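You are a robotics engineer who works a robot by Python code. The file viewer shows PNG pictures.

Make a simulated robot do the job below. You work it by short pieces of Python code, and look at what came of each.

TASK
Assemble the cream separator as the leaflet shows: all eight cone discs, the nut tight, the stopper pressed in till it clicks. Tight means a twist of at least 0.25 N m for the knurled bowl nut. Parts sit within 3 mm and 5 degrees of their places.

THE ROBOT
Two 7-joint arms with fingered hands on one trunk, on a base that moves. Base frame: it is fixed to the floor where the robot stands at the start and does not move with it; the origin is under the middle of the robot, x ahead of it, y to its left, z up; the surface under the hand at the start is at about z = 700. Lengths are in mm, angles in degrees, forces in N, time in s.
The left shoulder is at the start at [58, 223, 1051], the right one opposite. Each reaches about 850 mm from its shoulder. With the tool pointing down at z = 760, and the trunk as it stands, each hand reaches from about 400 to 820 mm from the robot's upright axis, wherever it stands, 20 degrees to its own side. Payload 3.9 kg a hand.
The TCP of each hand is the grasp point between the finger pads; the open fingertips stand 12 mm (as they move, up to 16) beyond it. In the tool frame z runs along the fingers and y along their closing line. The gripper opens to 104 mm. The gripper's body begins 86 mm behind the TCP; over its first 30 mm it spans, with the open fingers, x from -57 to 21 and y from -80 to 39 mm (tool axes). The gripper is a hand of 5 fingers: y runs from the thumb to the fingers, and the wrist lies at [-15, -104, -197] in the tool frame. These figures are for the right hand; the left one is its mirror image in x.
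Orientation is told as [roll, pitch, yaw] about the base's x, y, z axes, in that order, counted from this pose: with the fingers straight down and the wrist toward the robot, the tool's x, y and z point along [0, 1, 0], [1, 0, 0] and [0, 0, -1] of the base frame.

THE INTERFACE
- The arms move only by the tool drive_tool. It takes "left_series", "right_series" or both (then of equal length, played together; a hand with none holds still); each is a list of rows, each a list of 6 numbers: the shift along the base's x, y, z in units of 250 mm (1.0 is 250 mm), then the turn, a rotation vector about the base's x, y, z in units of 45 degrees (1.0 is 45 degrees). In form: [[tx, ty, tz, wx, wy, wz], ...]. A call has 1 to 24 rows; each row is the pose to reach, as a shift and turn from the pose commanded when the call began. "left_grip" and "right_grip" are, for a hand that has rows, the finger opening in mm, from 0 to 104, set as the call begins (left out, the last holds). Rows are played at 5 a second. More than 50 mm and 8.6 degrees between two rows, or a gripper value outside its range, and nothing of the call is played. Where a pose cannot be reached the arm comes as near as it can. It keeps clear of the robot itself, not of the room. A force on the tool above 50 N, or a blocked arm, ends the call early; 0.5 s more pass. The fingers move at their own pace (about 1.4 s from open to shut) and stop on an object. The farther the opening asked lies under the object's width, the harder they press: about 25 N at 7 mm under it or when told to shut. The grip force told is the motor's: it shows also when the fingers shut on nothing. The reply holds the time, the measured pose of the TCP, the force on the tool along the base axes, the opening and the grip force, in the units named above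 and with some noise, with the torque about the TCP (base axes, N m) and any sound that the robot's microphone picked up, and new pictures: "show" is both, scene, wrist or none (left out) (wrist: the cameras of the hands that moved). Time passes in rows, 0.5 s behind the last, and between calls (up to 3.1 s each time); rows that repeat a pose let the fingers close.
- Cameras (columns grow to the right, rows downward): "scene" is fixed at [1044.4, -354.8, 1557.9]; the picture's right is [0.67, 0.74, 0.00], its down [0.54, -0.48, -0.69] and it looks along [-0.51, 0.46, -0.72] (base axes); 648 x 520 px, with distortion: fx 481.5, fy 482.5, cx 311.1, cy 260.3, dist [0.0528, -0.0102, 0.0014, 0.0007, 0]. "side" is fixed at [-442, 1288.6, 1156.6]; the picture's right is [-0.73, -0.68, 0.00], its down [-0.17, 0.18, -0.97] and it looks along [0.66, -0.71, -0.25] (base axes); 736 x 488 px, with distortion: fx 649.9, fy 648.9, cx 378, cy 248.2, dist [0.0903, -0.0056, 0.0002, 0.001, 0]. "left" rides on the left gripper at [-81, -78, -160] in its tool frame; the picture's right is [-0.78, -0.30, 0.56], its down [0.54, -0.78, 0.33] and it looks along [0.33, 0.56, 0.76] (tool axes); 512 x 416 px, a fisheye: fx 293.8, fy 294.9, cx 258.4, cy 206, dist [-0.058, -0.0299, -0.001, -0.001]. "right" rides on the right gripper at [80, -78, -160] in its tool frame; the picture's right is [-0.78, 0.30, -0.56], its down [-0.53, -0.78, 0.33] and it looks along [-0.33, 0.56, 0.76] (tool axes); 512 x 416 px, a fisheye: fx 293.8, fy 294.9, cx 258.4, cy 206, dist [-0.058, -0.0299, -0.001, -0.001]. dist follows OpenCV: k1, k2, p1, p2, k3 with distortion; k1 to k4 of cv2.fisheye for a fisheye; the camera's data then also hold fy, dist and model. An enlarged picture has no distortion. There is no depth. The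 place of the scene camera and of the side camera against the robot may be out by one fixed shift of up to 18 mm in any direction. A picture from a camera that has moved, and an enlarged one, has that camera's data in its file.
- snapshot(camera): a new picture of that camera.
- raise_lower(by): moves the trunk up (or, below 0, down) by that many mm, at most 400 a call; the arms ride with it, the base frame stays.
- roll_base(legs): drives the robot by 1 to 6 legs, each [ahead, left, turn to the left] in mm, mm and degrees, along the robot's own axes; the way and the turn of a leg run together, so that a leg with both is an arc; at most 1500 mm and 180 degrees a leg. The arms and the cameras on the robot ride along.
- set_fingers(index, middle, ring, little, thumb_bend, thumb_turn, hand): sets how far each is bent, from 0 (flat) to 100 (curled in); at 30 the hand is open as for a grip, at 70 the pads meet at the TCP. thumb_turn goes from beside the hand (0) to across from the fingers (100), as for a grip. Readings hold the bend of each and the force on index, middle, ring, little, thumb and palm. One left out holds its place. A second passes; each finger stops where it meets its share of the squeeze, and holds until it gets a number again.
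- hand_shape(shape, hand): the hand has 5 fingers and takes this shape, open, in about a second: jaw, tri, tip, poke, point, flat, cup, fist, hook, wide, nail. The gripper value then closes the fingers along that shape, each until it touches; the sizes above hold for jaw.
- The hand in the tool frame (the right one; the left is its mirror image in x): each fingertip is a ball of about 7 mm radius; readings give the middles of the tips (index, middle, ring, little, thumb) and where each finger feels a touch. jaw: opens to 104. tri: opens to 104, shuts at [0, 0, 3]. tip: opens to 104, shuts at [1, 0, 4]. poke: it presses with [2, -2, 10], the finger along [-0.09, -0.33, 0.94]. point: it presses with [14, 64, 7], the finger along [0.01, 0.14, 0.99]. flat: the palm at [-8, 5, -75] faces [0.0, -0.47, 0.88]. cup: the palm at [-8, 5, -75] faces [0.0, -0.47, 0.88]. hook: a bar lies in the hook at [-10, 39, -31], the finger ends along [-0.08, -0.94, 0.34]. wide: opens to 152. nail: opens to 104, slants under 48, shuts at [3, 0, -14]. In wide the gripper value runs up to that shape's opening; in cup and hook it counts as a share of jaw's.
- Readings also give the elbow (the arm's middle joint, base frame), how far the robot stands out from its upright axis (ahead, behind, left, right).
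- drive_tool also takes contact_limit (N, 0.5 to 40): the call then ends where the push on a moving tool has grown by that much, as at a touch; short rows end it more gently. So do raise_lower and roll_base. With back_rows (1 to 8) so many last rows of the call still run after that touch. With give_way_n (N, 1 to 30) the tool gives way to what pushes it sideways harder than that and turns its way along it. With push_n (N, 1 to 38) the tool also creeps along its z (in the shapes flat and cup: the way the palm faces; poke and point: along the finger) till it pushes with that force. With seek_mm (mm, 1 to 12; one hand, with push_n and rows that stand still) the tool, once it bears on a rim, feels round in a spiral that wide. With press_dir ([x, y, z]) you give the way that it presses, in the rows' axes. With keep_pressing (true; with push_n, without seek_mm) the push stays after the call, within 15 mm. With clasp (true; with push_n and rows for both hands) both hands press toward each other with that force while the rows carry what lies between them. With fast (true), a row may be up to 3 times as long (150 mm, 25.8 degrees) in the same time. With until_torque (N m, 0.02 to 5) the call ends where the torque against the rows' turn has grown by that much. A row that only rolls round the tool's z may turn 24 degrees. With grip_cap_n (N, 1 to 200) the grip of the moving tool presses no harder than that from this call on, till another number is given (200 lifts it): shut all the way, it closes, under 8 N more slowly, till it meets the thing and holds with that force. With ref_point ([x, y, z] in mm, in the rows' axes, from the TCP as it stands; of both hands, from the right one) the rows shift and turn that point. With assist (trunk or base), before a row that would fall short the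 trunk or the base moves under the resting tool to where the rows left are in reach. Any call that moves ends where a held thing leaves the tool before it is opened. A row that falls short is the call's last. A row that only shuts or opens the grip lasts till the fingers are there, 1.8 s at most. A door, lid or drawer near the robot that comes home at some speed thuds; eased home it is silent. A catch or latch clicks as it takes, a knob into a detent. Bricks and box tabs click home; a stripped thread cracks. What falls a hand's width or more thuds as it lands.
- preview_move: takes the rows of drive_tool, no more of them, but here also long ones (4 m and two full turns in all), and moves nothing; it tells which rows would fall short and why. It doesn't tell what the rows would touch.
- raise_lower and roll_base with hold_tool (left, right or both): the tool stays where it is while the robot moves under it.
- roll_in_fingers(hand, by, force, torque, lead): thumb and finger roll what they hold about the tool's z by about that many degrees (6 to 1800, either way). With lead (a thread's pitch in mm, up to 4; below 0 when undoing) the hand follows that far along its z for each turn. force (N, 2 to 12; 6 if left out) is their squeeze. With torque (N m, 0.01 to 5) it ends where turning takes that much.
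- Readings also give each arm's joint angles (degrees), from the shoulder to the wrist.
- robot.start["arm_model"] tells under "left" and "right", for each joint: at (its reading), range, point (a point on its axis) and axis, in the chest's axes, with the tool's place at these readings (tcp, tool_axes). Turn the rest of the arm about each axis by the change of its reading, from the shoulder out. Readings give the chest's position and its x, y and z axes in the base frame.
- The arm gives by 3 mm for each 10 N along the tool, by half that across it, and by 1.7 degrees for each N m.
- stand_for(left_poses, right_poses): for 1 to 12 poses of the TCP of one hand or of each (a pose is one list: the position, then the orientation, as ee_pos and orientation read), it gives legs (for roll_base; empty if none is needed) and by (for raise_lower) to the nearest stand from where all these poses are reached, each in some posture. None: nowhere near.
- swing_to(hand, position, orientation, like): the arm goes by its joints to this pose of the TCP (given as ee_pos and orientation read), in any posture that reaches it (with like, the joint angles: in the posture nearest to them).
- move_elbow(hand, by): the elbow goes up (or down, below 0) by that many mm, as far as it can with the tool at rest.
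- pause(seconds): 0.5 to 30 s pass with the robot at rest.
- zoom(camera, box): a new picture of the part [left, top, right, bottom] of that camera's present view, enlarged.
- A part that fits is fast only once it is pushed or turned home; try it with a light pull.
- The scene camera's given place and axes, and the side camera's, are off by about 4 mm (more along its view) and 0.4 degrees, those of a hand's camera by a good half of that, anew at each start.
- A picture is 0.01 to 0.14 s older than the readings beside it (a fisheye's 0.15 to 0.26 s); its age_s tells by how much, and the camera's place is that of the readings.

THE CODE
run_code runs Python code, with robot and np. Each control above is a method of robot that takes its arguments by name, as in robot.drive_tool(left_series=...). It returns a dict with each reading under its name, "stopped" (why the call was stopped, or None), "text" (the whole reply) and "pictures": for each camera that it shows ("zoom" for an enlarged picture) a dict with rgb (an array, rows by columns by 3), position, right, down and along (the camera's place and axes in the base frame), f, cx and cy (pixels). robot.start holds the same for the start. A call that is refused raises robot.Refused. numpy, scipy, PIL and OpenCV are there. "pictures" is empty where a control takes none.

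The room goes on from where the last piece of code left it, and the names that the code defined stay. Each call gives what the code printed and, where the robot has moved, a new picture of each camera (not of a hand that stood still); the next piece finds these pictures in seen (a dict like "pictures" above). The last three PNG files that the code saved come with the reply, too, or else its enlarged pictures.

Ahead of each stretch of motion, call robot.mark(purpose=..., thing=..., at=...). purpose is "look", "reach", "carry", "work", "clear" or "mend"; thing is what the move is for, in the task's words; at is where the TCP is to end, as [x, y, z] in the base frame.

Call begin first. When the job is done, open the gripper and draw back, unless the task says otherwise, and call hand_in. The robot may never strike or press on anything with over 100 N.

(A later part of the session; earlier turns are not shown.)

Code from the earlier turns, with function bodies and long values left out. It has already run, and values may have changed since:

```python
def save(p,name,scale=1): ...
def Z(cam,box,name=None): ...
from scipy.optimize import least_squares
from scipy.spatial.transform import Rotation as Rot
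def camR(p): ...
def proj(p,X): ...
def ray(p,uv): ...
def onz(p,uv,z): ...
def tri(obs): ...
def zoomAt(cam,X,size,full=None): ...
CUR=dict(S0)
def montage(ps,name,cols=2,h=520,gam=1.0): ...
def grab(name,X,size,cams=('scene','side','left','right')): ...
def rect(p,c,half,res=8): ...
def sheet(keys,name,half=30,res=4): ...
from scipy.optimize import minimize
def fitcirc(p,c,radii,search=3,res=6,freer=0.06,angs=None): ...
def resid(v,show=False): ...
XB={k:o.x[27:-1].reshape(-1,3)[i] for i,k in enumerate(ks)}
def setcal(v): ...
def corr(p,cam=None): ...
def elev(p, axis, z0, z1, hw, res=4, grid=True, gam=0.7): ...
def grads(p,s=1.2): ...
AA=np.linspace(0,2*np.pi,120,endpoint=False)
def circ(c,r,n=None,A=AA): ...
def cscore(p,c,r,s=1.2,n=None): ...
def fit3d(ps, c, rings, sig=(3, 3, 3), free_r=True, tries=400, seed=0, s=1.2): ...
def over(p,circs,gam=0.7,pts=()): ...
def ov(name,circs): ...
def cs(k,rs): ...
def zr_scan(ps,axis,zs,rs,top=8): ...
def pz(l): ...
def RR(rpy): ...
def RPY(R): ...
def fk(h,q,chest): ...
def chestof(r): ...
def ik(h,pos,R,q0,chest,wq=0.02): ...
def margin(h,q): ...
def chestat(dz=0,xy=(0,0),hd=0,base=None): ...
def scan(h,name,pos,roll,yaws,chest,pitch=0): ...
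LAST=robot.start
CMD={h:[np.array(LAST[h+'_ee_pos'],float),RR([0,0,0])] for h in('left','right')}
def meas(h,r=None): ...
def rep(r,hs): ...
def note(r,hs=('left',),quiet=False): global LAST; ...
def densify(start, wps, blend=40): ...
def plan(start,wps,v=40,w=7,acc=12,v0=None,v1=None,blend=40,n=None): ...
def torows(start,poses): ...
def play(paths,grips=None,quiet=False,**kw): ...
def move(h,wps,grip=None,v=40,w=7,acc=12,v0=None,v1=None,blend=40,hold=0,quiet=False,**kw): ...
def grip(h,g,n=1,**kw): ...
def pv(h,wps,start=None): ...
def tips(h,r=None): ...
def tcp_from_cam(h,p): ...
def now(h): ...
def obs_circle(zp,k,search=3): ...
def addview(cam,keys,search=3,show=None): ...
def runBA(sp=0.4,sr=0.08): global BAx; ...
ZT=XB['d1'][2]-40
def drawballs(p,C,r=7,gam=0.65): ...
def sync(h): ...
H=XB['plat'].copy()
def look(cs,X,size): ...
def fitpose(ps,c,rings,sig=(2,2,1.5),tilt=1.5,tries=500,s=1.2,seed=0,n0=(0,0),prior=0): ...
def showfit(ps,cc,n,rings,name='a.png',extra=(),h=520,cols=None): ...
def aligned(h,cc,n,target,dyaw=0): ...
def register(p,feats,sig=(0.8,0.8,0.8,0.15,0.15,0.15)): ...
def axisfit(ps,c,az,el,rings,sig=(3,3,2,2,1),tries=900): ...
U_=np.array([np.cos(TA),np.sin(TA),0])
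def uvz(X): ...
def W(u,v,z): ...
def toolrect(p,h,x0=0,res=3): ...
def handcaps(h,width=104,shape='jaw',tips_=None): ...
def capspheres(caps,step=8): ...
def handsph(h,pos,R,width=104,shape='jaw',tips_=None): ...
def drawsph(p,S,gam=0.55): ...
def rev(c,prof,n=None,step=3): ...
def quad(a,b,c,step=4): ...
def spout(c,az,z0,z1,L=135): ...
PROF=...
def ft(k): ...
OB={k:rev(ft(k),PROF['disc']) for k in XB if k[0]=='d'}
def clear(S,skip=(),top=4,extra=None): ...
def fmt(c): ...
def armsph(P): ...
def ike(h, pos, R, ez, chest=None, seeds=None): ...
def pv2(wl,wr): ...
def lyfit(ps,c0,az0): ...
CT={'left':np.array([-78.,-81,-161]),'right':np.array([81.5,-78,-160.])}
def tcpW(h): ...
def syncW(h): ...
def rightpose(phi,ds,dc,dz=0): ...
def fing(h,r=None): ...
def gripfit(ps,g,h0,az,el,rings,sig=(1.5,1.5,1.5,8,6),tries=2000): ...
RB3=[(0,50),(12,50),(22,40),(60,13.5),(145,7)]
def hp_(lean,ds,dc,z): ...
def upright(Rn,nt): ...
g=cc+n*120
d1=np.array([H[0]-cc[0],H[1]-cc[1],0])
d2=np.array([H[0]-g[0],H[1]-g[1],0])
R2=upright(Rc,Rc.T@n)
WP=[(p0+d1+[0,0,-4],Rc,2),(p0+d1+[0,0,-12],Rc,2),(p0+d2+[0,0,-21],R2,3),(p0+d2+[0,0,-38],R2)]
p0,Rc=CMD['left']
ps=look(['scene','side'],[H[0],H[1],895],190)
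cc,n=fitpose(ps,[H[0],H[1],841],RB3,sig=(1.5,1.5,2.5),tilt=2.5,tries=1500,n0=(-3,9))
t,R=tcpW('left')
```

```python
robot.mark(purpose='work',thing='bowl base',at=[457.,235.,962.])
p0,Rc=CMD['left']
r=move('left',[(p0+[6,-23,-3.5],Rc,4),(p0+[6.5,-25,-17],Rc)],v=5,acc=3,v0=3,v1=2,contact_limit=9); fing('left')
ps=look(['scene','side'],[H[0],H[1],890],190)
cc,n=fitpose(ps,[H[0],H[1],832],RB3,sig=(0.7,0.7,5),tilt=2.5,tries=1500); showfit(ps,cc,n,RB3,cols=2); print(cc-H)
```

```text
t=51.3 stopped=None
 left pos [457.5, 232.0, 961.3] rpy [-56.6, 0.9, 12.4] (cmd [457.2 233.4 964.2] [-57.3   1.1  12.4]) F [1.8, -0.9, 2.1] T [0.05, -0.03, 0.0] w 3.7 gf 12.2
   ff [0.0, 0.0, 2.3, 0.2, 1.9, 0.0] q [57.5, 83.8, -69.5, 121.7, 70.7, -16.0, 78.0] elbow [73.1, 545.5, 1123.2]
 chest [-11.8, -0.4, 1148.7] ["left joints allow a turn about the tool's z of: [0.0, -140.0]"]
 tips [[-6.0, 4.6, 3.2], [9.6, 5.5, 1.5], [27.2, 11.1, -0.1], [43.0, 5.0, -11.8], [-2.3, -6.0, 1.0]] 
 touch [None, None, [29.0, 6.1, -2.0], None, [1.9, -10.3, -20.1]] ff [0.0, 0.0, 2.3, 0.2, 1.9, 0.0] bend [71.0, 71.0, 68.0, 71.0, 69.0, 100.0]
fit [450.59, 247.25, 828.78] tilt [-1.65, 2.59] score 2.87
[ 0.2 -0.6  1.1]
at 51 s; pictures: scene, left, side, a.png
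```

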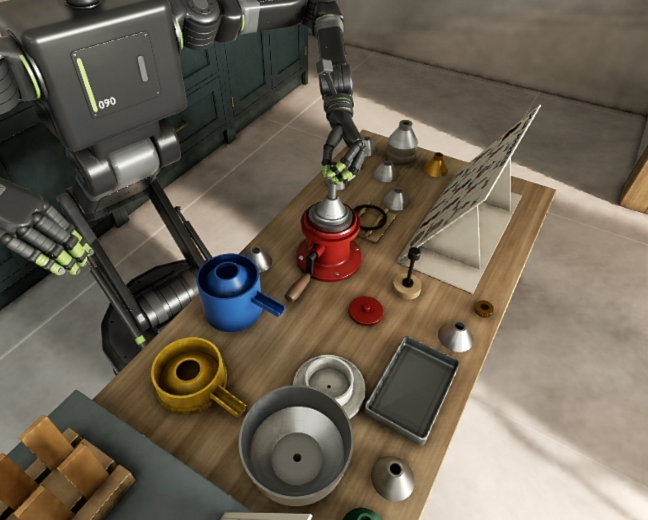

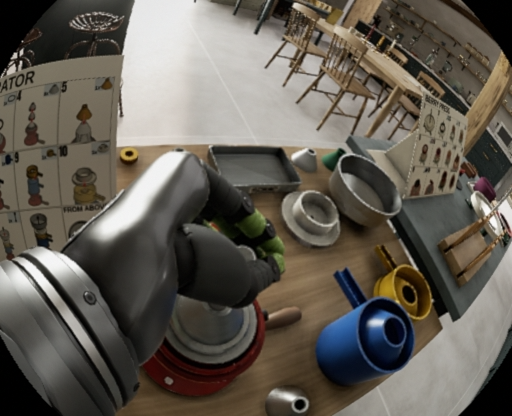

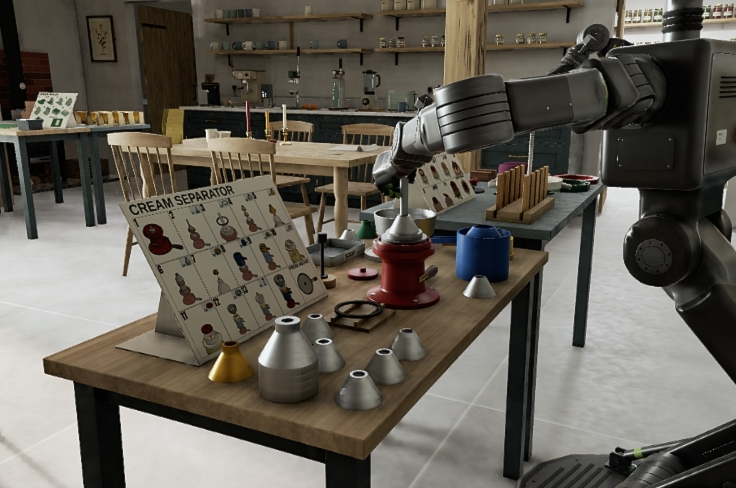

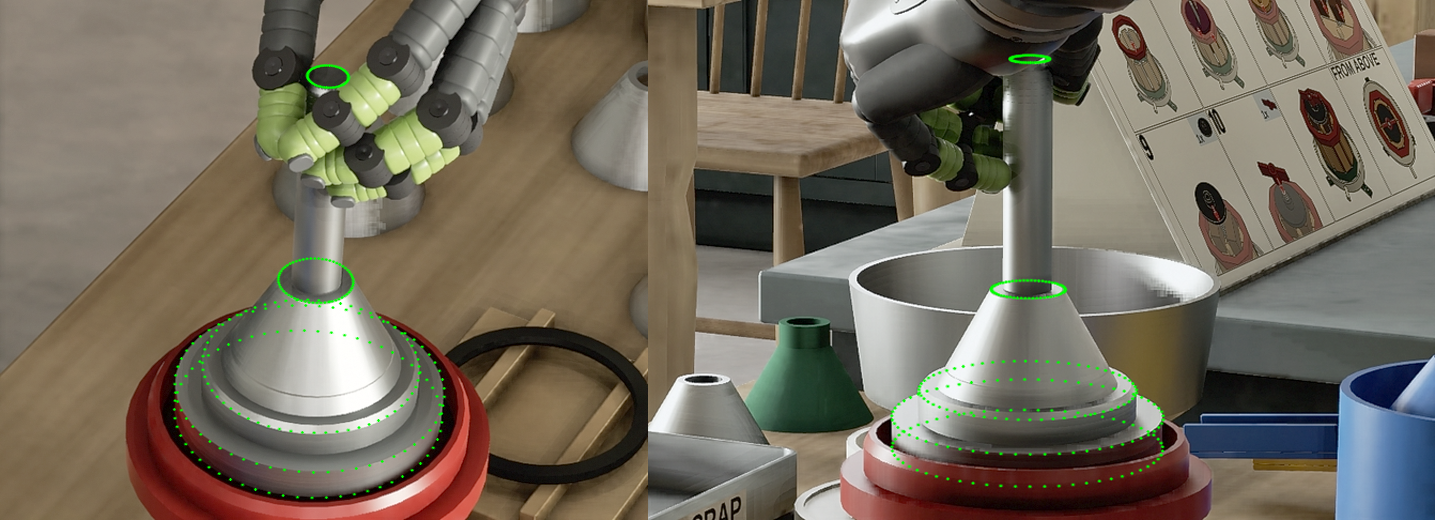

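```python
syncW('left'); p0,Rc=CMD['left']
RG=XB['ring']-[0,0,2.5]
robot.mark(purpose='clear',thing='bowl base',at=[432.,385.,900.])
r=grip('left',62,quiet=True)
r=move('left',[(p0-Rc[:,2]*55,Rc,35),([432,385,900],[-28,0,16.7])],v=32,acc=8)
robot.mark(purpose='reach',thing='sealing ring',at=[float(x) for x in RG+[0,0,3]])
r=note(robot.hand_shape(shape='tip',hand='left')); fing('left')
ps=look(['scene','side'],[H[0],H[1],890],190)
cc,n=fitpose(ps,[H[0],H[1],828],RB3,sig=(0.7,0.7,1),tilt=1,tries=500); showfit(ps,cc,n,RB3,cols=2); print(cc-H)
t,R=tcpW('left')
hp=look(['scene','side','right'],t+[0,20,50],200)
SL=handsph('left',t,R,104,'tip',LAST['left_fingertips'])
montage([drawsph(p,SL) for p in hp],'b.png',cols=3)
```

```text
t=55.7 stopped=None
 left pos [431.2, 388.2, 896.6] rpy [-27.2, -0.2, 16.7] (cmd [432. 385. 900.] [-28.    0.   16.7]) F [-0.2, -0.2, 0.9] T [-0.04, 0.03, 0.04] w 61.9 gf 0.0
   ff [0.0, 0.1, 0.0, 0.0, 0.0, 0.1] q [54.5, 94.1, -68.9, 115.9, 71.8, -28.9, 57.7] elbow [28.4, 549.5, 1155.3]
 chest [-13.0, 0.0, 1149.8] ["left joints allow a turn about the tool's z of: [0.0, -140.0]"]
t=56.6 stopped=None
 left pos [431.2, 387.9, 897.1] rpy [-27.3, -0.3, 16.7] (cmd [432. 385. 900.] [-28.    0.   16.7]) F [-1.6, 1.2, -0.1] T [0.02, 0.02, -0.03] w 97.4 gf 0.0
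   ff [0.1, 0.0, 0.1, 0.1, 0.1, 0.0] q [54.5, 94.2, -68.8, 116.0, 71.8, -28.9, 57.8] elbow [28.4, 549.5, 1155.3]
 chest [-13.0, -0.1, 1149.8] []
 tips [[-0.8, 58.5, 1.6], [8.7, -3.2, -46.3], [24.9, -7.4, -51.0], [35.3, -9.0, -58.1], [0.6, -59.2, 2.3]] 
 touch None ff [0.1, 0.0, 0.1, 0.1, 0.1, 0.0] bend [31.0, 92.0, 92.0, 94.0, 33.0, 97.0]
fit [450.34, 247.37, 827.47] tilt [0.13, 0.04] score 3.11
[-0.  -0.5 -0.2]
at 59 s; pictures: scene, left, side, a.png, b.png
```

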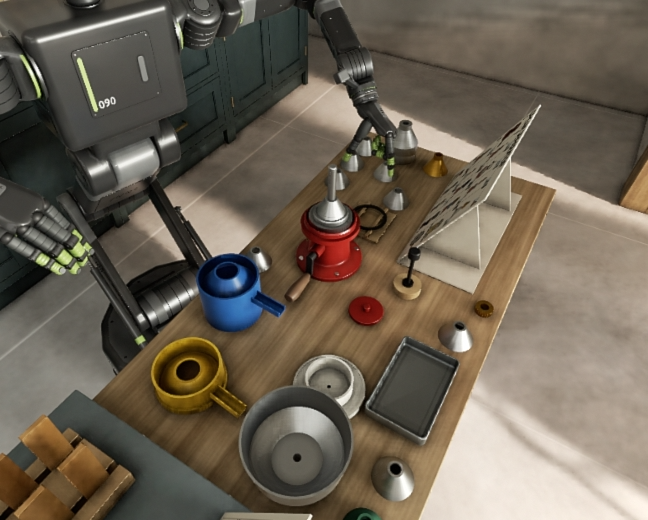

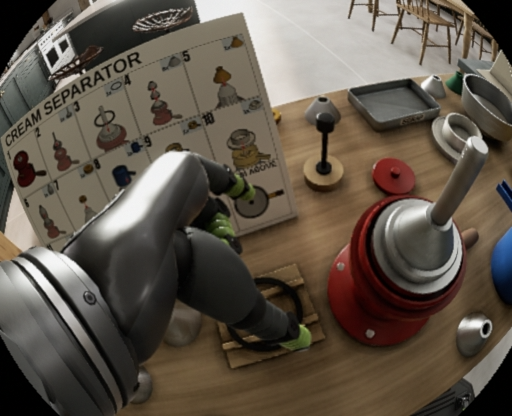

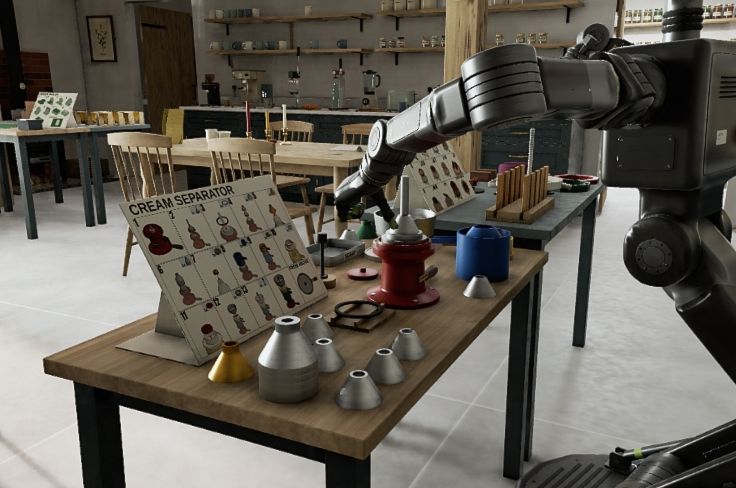

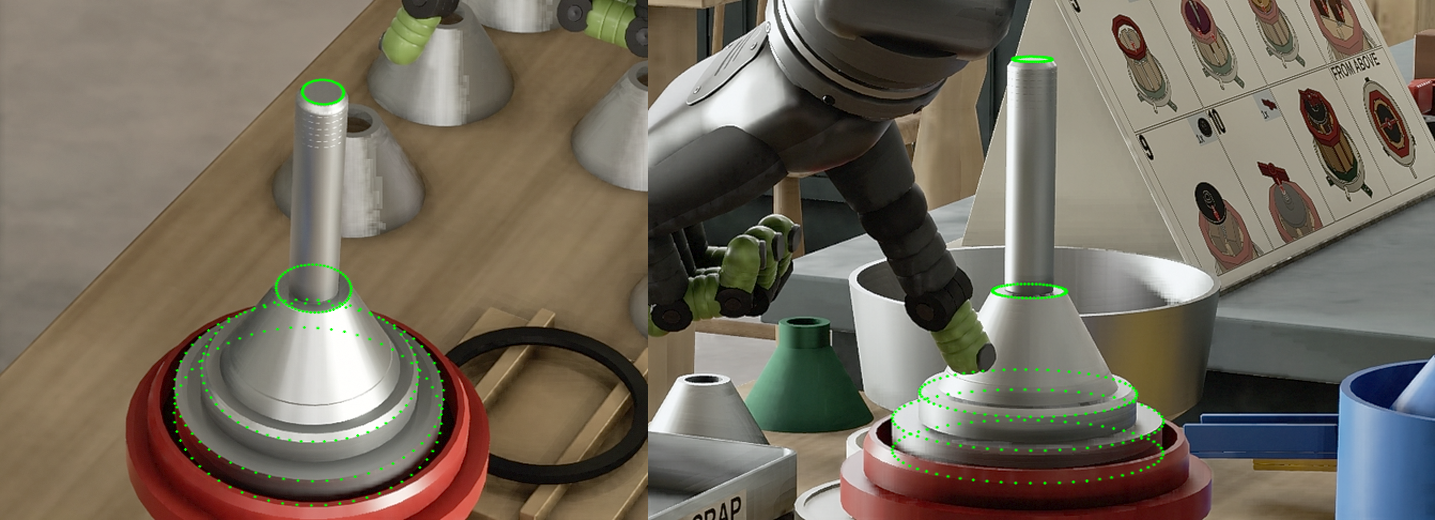

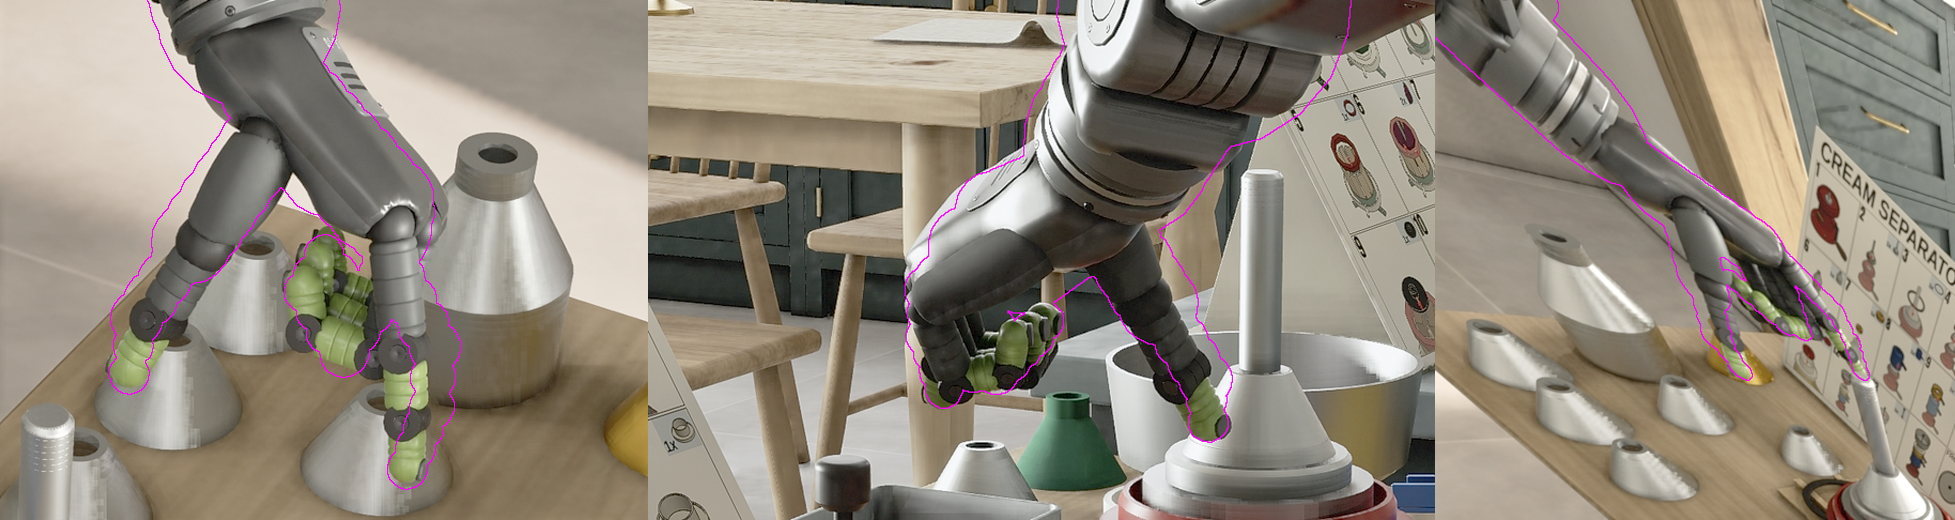

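```python
def syncW(h):
    t,R=tcpW(h); CMD[h]=[t,R]; return t
ZB=827.6
OB['base']=rev([H[0],H[1],ZB],PROF['base'])
TT=np.array(LAST['left_fingertips']); TT[0]=[-0.5,55.5,2.5]; TT[4]=[0,-55.5,2.5]; TT[1]=[9,-4,-48]; TT[2]=[25,-7.5,-53]
ps=look(['scene','side','left'],XB['ring'],140)
f=fit3d(ps[:2],XB['ring'],[(0,48.3),(0,41.3)],sig=(1,1,0.5),tries=200); print(f,XB['ring'])
f2=fit3d(ps[2:],f[0],[(0,48.3),(0,41.3)],sig=(1,1,0),free_r=False,tries=200); print(f2)
XB['ring']=f[0]; RG=XB['ring']-[0,0,2.5]; OB['ring']=rev(XB['ring']-[0,0,5],PROF['ring'])
montage([over(p,[(XB['ring'],48.3),(XB['ring'],41.3),(XB['ring']-[0,0,5],48.3)]) for p in ps],'a.png',cols=3)
for lean in(20,24,28,34):
    R=RR([-lean,0,16.7]); 
    S=handsph('left',RG-R[:,2]*2.5,R,97,'tip',TT); keep=np.array([np.linalg.norm(s[:3]-RG-R[:,1]*55.5)>22 and np.linalg.norm(s[:3]-RG+R[:,1]*55.5)>22 for s in S])
    print(lean,'pick',fmt(clear(S[keep])),end=' || ')
    for dz in(3,8,30,60,100):
        S=handsph('left',np.array([H[0],H[1],ZB+14.5+dz])-R[:,2]*2.5,R,97,'tip',TT); c_=clear(S[keep],top=1); print('seat+%d'%dz,fmt(c_),end='; ')
    print()
R=RR([-26,0,16.7]); syncW('left')
pv('left',[(RG+[0,0,40],R),(RG,R),(RG+[0,0,270],R),([450,248,995],[-26,0,0]),([450,248,848],None)])
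```

```text
(array([426.8, 412.3, 723.4]), np.float64(0.32), np.float64(4.12)) [426.7 412.5 723.4]
(array([426.9, 408.6, 723.4]), np.float64(0.0), np.float64(2.09))
20 pick ring:14 table:37 d5:44 leaflet:71 || seat+3 base:-5; seat+8 base:-2; seat+30 base:2; seat+60 base:7; seat+100 base:7; 
24 pick ring:11 table:34 d5:38 leaflet:71 || seat+3 base:-4; seat+8 base:-2; seat+30 base:8; seat+60 base:9; seat+100 base:9; 
28 pick ring:8 table:32 d5:33 leaflet:71 || seat+3 base:-3; seat+8 base:-1; seat+30 base:9; seat+60 base:11; seat+100 base:11; 
34 pick ring:4 d5:23 table:27 leaflet:70 || seat+3 base:-3; seat+8 base:-0; seat+30 base:10; seat+60 base:13; seat+100 base:13; 
every row is in reach
left fingertips at the last pose, as now bent (base frame): [[510.0, 249.0, 846.0], [448.0, 279.0, 885.0], [445.0, 297.0, 885.0], [444.0, 311.0, 887.0], [393.0, 250.0, 845.0]]
at 64 s; pictures: scene, side, a.png
```

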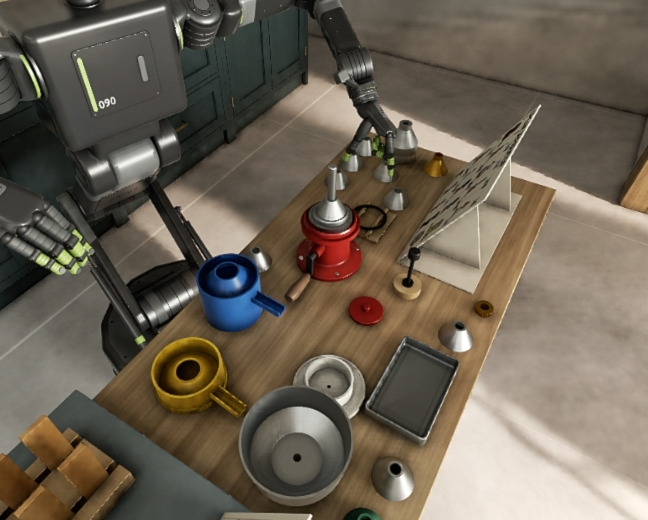

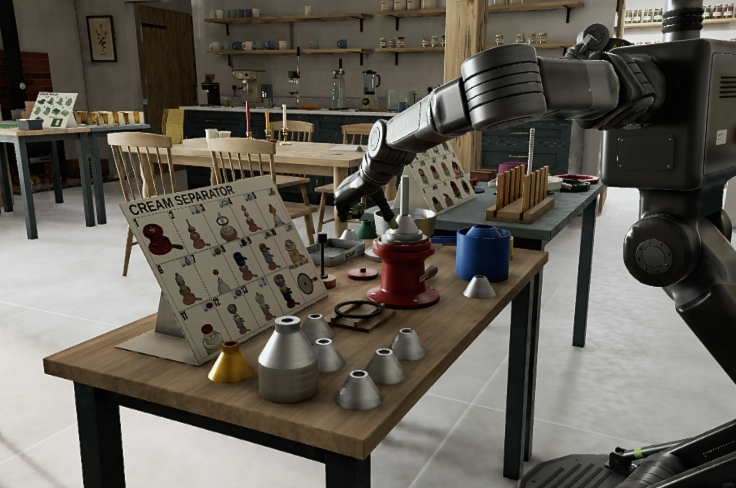

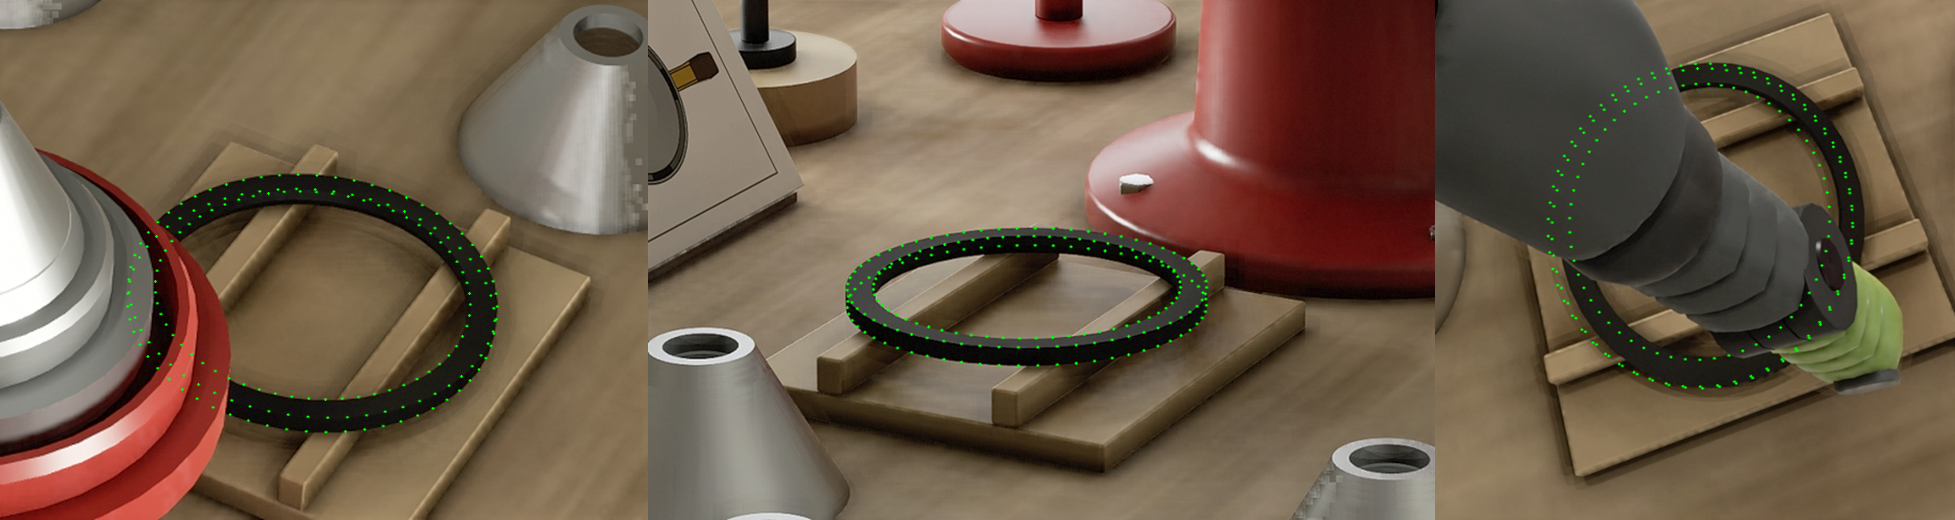

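```python
FEAT={}
for k in ['d1','d2','d3','d4','d5','d6','d7','d8']: FEAT[k]=(XB[k].copy(),[(0,13.5),(0,9.5),(-40,36.5)])
FEAT['brass']=(XB['brass'].copy(),[(0,13.5),(0,9.5),(-52,36.5)]); FEAT['hood']=(XB['hood'].copy(),[(0,19),(0,9.5),(-61,45.3)])
FEAT['nut']=(XB['nut'].copy(),[(0,19),(0,9.5)])
FEAT['housing']=(np.array([H[0],H[1],833.9]),[(0,55.4),(0,58.3),(-14,68.8)])
FEAT['blue']=(XB['blue'].copy(),[(0,64.2),(0,60.9),(13.9,26.2),(13.9,22.8)]); FEAT['yellow']=(XB['yellow'].copy(),[(0,64.9),(0,61),(-14.7,22.6)])
FEAT['cham']=(XB['cham'].copy(),[(0,45.7),(0,41.9),(-30.9,70),(-30.9,66.2)]); FEAT['tank']=(XB['tank'].copy(),[(0,92.1),(0,89.1)])
FEAT['float']=(XB['float'].copy(),[(-11.3,38),(-0.5,7.5)]); FEAT['stand']=(np.array([*XB['stopper'][:2],ZT+20]),[(0,32),(5,13)])
FEAT['ring']=(XB['ring'].copy(),[(0,48.6),(0,41.6),(-5,48.6)])
def occl(h,o,X,S):
    d=X-o; L=np.linalg.norm(d,axis=1); d=d/L[:,None]; c=S[:,:3]-o; tt=d@c.T; d2=(c**2).sum(1)[None]-tt**2
    return ((d2<S[:,3][None]**2)&(tt>0)&(tt<L[:,None])).any(1)
def adj(p,e):
    q=dict(p); q['position']=p['position']+e[:3]; q['right'],q['down'],q['along']=Rot.from_rotvec(np.radians(e[3:])).apply(camR(p)); return q
REG={}
def reg(h,skip=(),maxn=6,show=None,verbose=True,search=5,e0=None):
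    t,R=tcpW(h); full=corr(CUR[h],h); o=full['position']
    if e0 is not None: full=adj(full,e0); 
    S=handsph(h,t,R,LAST[h+'_grip_width'],'jaw',LAST[h+'_fingertips']); S=S[np.linalg.norm(S[:,:3]-o,axis=1)>S[:,3]+22]
    cand=[]
    for k,(c,rings) in FEAT.items():
        if k in skip: continue
        X=circ(c+[0,0,rings[0][0]],rings[0][1],None,AA[::6]); d=X-o
        if np.any(d@full['along']/np.linalg.norm(d,axis=1)<0.62): continue
        uv=proj(full,X); ins=(uv[:,0]>4)&(uv[:,0]<508)&(uv[:,1]>4)&(uv[:,1]<412)
        vis=np.mean(ins&~occl(h,o,X,S)); D=np.linalg.norm(c-o); el=(o[2]-c[2])/D
        if vis>0.75 and el>0.25: cand.append((D,k))
    obs=[]; ims=[]
    for D,k in sorted(cand)[:maxn]:
        c,rings=FEAT[k]; rm=max(r for _,r in rings)
        try: zp=corr(zoomAt(h,c+[0,0,np.mean([a for a,_ in rings])]-(e0[:3] if e0 is not None else 0),max(2*rm+30,0.24*D)))
        except Exception as ex: continue
        zp['_g3']=grads(zp,3); zp['_g1.2']=grads(zp,1.2)
        zq=adj(zp,e0) if e0 is not None else zp
        d=(c-zq['position'])/D; a=np.cross(d,[0,0,1]); a/=np.linalg.norm(a); b=np.cross(d,a)
        f=lambda u,s:-sum(cscore(zq,c+a*u[0]+b*u[1]+[0,0,dz],r,s) for dz,r in rings)/len(rings)
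        g=np.arange(-search,search+.1,1.0); u=min(((f((x,y),3),(x,y)) for x in g for y in g))[1]
        oo=minimize(f,u,args=(1.2,),method='Nelder-Mead',options=dict(initial_simplex=np.vstack([u,u+np.eye(2)*0.5]),xatol=0.03))
        cc=c+a*oo.x[0]+b*oo.x[1]
        if -oo.fun>1.5: obs.append((k,c,(cc-zq['position'])/np.linalg.norm(cc-zq['position']),-oo.fun))
        ims.append(over(zq,[(cc+[0,0,dz],r) for dz,r in rings]))
    e00=np.zeros(6) if e0 is None else e0
    def f(e):
        out=[e[:3]/3,e[3:]/0.25]; Q=Rot.from_rotvec(np.radians(e[3:]))
        for k,c,d,s in obs:
            dd=Q.apply(d); q=c-(full['position']+e[:3]); out.append((q-dd*(q@dd))/0.3)
        return np.concatenate(out)
    so=least_squares(f,np.zeros(6),loss='soft_l1',f_scale=2); e=so.x+e00; REG[h]=e
    R2=Rot.from_rotvec(np.radians(e[3:])).as_matrix()@R; t2=o+e[:3]-R2@CT[h]
    res=np.linalg.norm(so.fun[6:].reshape(-1,3),axis=1)*0.3
    if verbose: print('reg',h,[(k,round(float(s),1),round(float(r_),1)) for (k,c,d,s),r_ in zip(obs,res)],'e',np.round(e,2).tolist(),'tcp',t2,'read',meas(h)[0])
    if show and ims: montage(ims,show,cols=3,h=330)
    return t2,R2
t,R=reg('left',show='a.png')
TL=np.array(LAST['left_fingertips'])@R.T+t
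montage([drawballs(p,TL) for p in look(['scene','side'],t,150)],'b.png',h=640)
```

```text
reg left [('housing', 3.1, 0.7), ('stand', 3.5, 0.5), ('float', 3.7, 0.4), ('d7', 4.5, 0.3), ('nut', 2.2, 0.1), ('cham', 3.5, 0.1)] e [1.71, 2.52, 4.81, 0.11, 0.35, 0.03] tcp [431.  387.7 901.4] read [431.2 387.9 897.1]
at 70 s; pictures: a.png, b.png
```

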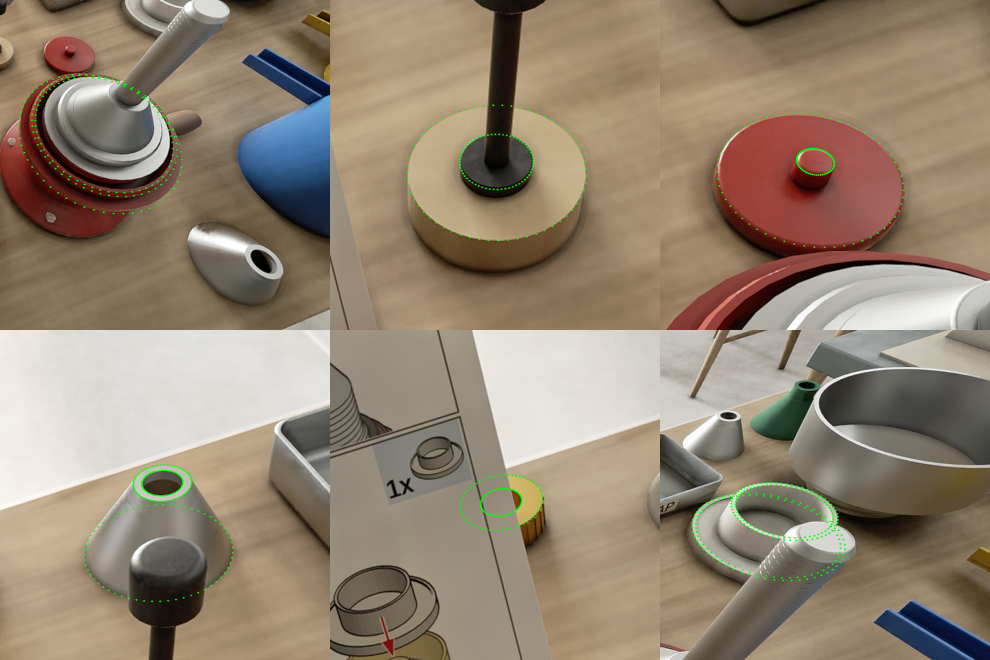

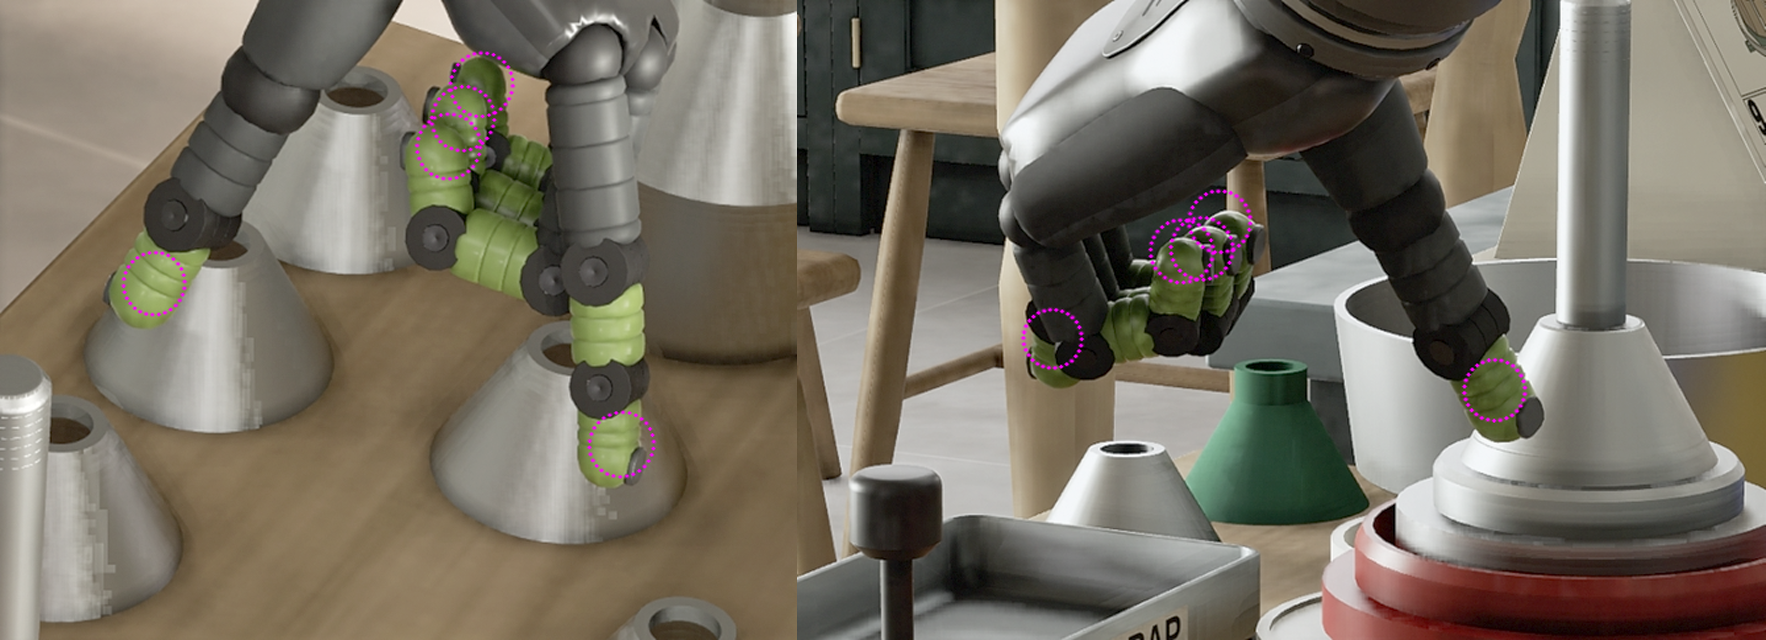

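```python
def tcpN(h):
    t,R=now(h); return np.array(CUR[h]['position'])-R@np.array([-81 if h=='left' else 80,-78,-160.]),R
print(tcpN('left')[0],meas('left')[0])
def syncR(h): CMD[h]=list(meas(h))
def tipview(h,cs=('scene','side'),size=150,name='a.png',circs=(),at=None,hh=640):
    TL=tips(h); X=meas(h)[0] if at is None else at
    montage([drawballs({**p,'rgb':over(p,circs,1)},TL) for p in look(cs,X,size)],name,h=hh,cols=len(cs))
syncR('left')
Rr=RR([-29,0,16.7]); tipc=XB['ring']-[0,0,1.2]; pr=tipc-Rr[:,2]*2.2
r=move('left',[(pr+[0,0,70],Rr),(pr+[0,0,14],Rr)],v=32,acc=8,grip=104,grip_cap_n=4); fing('left')
print(tcpN('left')[0])
tipview('left',('scene','side','left'),140,circs=[(XB['ring'],48.6),(XB['ring']+[0,0,12.8],55.5)],hh=560)
```

```text
[430.2 385.7 896.6] [431.2 387.9 897.1]
t=74.2 stopped=None
 left pos [426.3, 412.9, 736.4] rpy [-29.0, 0.1, 16.8] (cmd [426.5 413.4 738.2] [-29.    0.   16.7]) F [0.8, -0.4, -0.2] T [0.01, 0.01, -0.01] w 97.5 gf 0.1
   ff [0.0, 0.0, 0.1, 0.0, 0.0, 0.0] q [37.7, 81.7, -74.9, 96.8, 54.2, -6.3, 66.2] elbow [67.6, 542.9, 1097.4]
 chest [-12.9, 0.0, 1149.8] ["left joints allow a turn about the tool's z of: [0.0, -170.0]"]
 tips [[-0.8, 58.5, 1.6], [9.4, -4.6, -46.7], [25.7, -6.8, -54.6], [36.8, -8.1, -62.2], [0.6, -59.2, 2.3]] 
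 touch None ff [0.0, 0.0, 0.1, 0.0, 0.0, 0.0] bend [31.0, 93.0, 95.0, 96.0, 30.0, 97.0]
[426.  413.4 736.5]
at 75 s; pictures: scene, left, side
```

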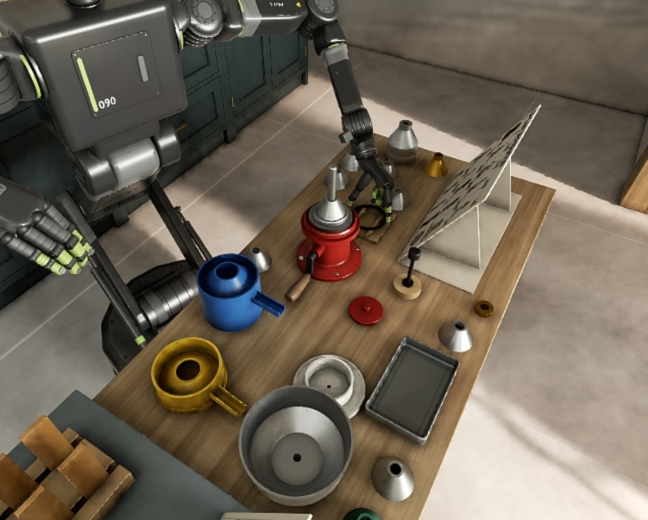

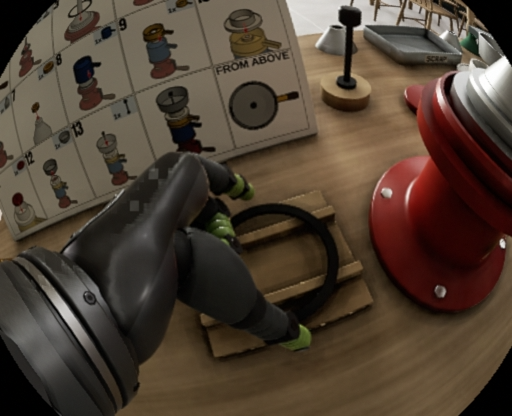

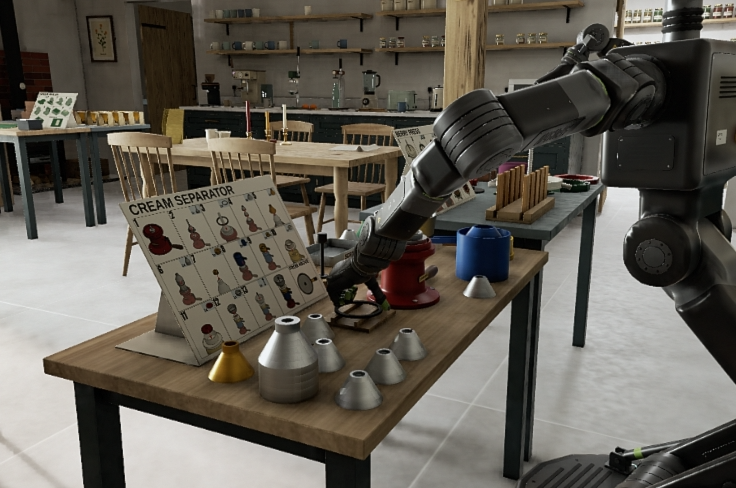

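View /workdir/runs/start0/a.png

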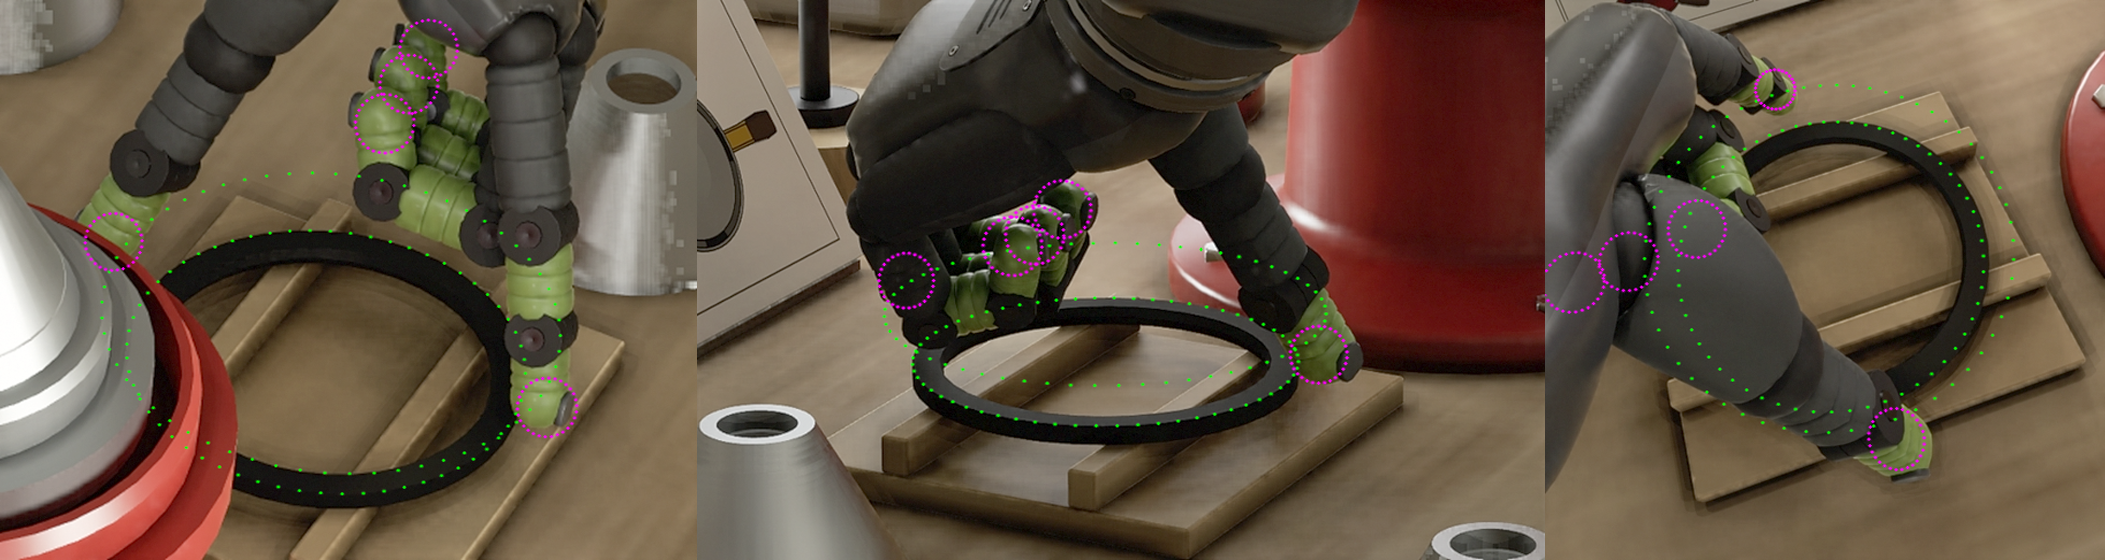

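```python
syncR('left')
r=move('left',[(pr+U_*0.9+[0,0,-0.3],Rr)],v=6,acc=3,quiet=True)
r=grip('left',80,n=3,grip_cap_n=4); fing('left')
tipview('left',('scene','side','left'),140,circs=[(XB['ring'],48.6)],hh=500)
```

```text
t=79.3 stopped=None
 left pos [427.9, 413.5, 724.2] rpy [-29.0, 0.3, 17.0] (cmd [427.4 413.6 723.9] [-29.    0.   16.7]) F [0.1, 0.7, 1.3] T [0.01, 0.02, -0.02] w 92.4 gf 4.5
   ff [4.0, 0.0, 0.0, 0.0, 3.5, 0.1] q [36.4, 80.1, -74.5, 94.7, 53.1, -5.3, 66.6] elbow [72.8, 539.0, 1087.1]
 chest [-12.9, 0.0, 1149.8] ["left joints allow a turn about the tool's z of: [0.0, -180.0]"]
 tips [[0.3, 50.8, 4.0], [9.4, -2.6, -55.7], [25.1, -6.7, -62.3], [37.0, -6.4, -68.0], [-0.5, -57.3, 3.5]] 
 touch [[0.0, 45.8, 2.5], None, None, None, [0.0, -50.4, 1.3]] ff [4.0, 0.0, 0.0, 0.0, 3.5, 0.1] bend [36.0, 98.0, 100.0, 100.0, 32.0, 97.0]
at 79 s; pictures: scene, left, side, a.png
```

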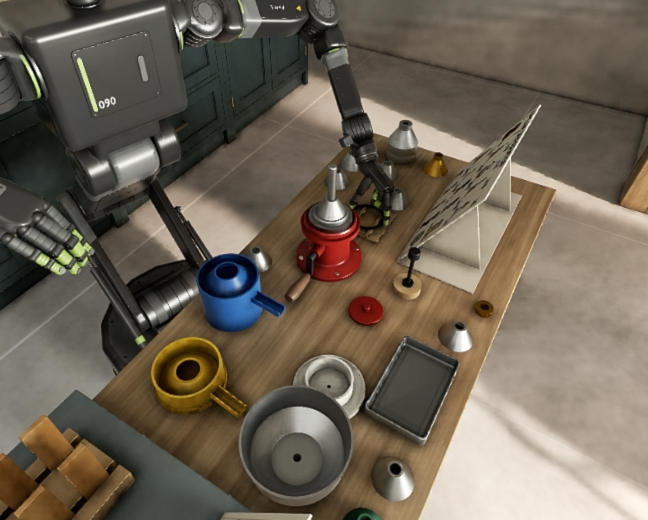

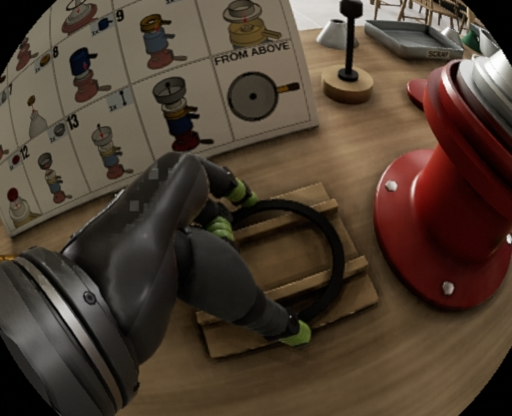

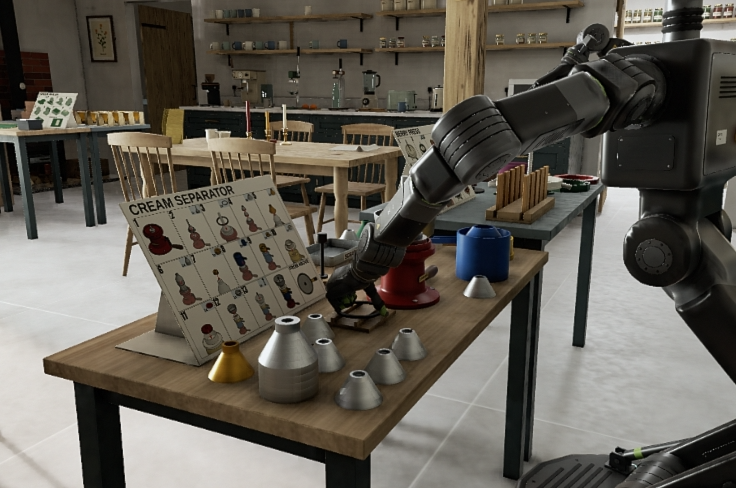

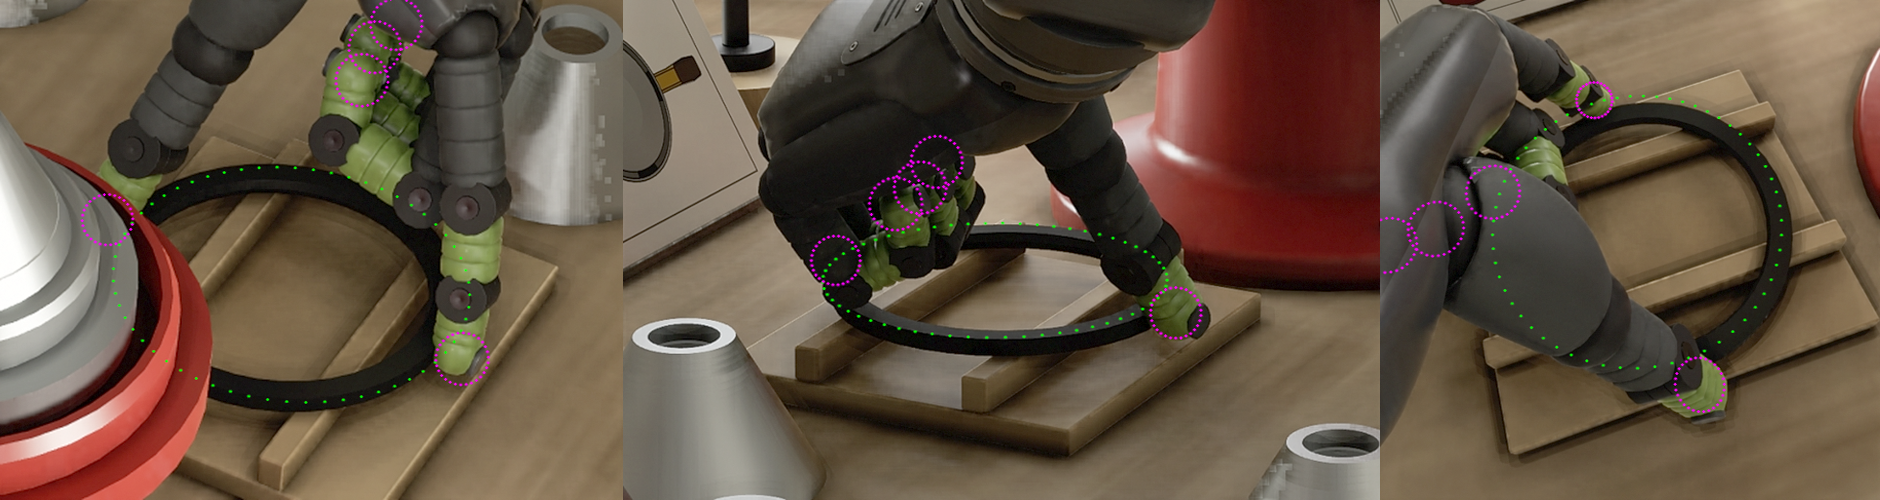

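```python
Rp=RR([-29,0,5]); ct=np.array([0,-2.6,1.8])
hi=np.array([H[0],H[1],992.])-Rp@ct
robot.mark(purpose='carry',thing='sealing ring',at=[float(hi[0]),float(hi[1]),850.])
p0=CMD['left'][0]
r=move('left',[(p0+[0,0,60],Rr,20),(np.array([p0[0],p0[1]-15,1000]),Rr,70),(hi+[0,0,4],Rp,10),(hi-[0,0,30],Rp)][:3],v=38,acc=8); fing('left')
ps=look(['scene','side'],[H[0],H[1],990],140)
RRG=[(0,48.6),(0,41.6),(-5,48.6),(-5,41.6)]
cc,n=fitpose(ps,meas('left')[0]+Rp@ct+[0,0,1.5],RRG,sig=(1.5,1.5,1.5),tilt=3,tries=1200); showfit(ps,cc,n,RRG,cols=2); print(cc-H)
```

```text
t=82.7 stopped=None
 left pos [452.4, 248.2, 997.7] rpy [-29.1, 0.2, 4.9] (cmd [452.9 249.  997.6] [-29.   0.   5.]) F [-0.7, -0.3, 0.2] T [0.01, 0.02, 0.01] w 92.5 gf 4.1
   ff [3.5, 0.0, 0.0, 0.1, 3.2, 0.0] q [68.9, 78.0, -60.0, 122.9, 75.4, -54.1, 62.0] elbow [106.5, 538.5, 1125.7]
 chest [-12.2, 0.0, 1151.0] ["left joints allow a turn about the tool's z of: [210.0, -130.0]"]
 tips [[0.3, 50.8, 4.0], [9.4, -2.6, -55.7], [25.1, -5.9, -62.1], [37.0, -6.4, -68.0], [0.4, -55.8, 2.8]] 
 touch [[0.0, 46.8, 3.0], None, None, None, [1.2, -50.4, 2.2]] ff [3.5, 0.0, 0.0, 0.1, 3.2, 0.0] bend [36.0, 98.0, 100.0, 100.0, 32.0, 98.0]
fit [448.1, 247.21, 994.79] tilt [-0.31, 0.6] score 3.79
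[ -2.3  -0.7 167.1]
at 83 s; pictures: scene, left, side, a.png
```

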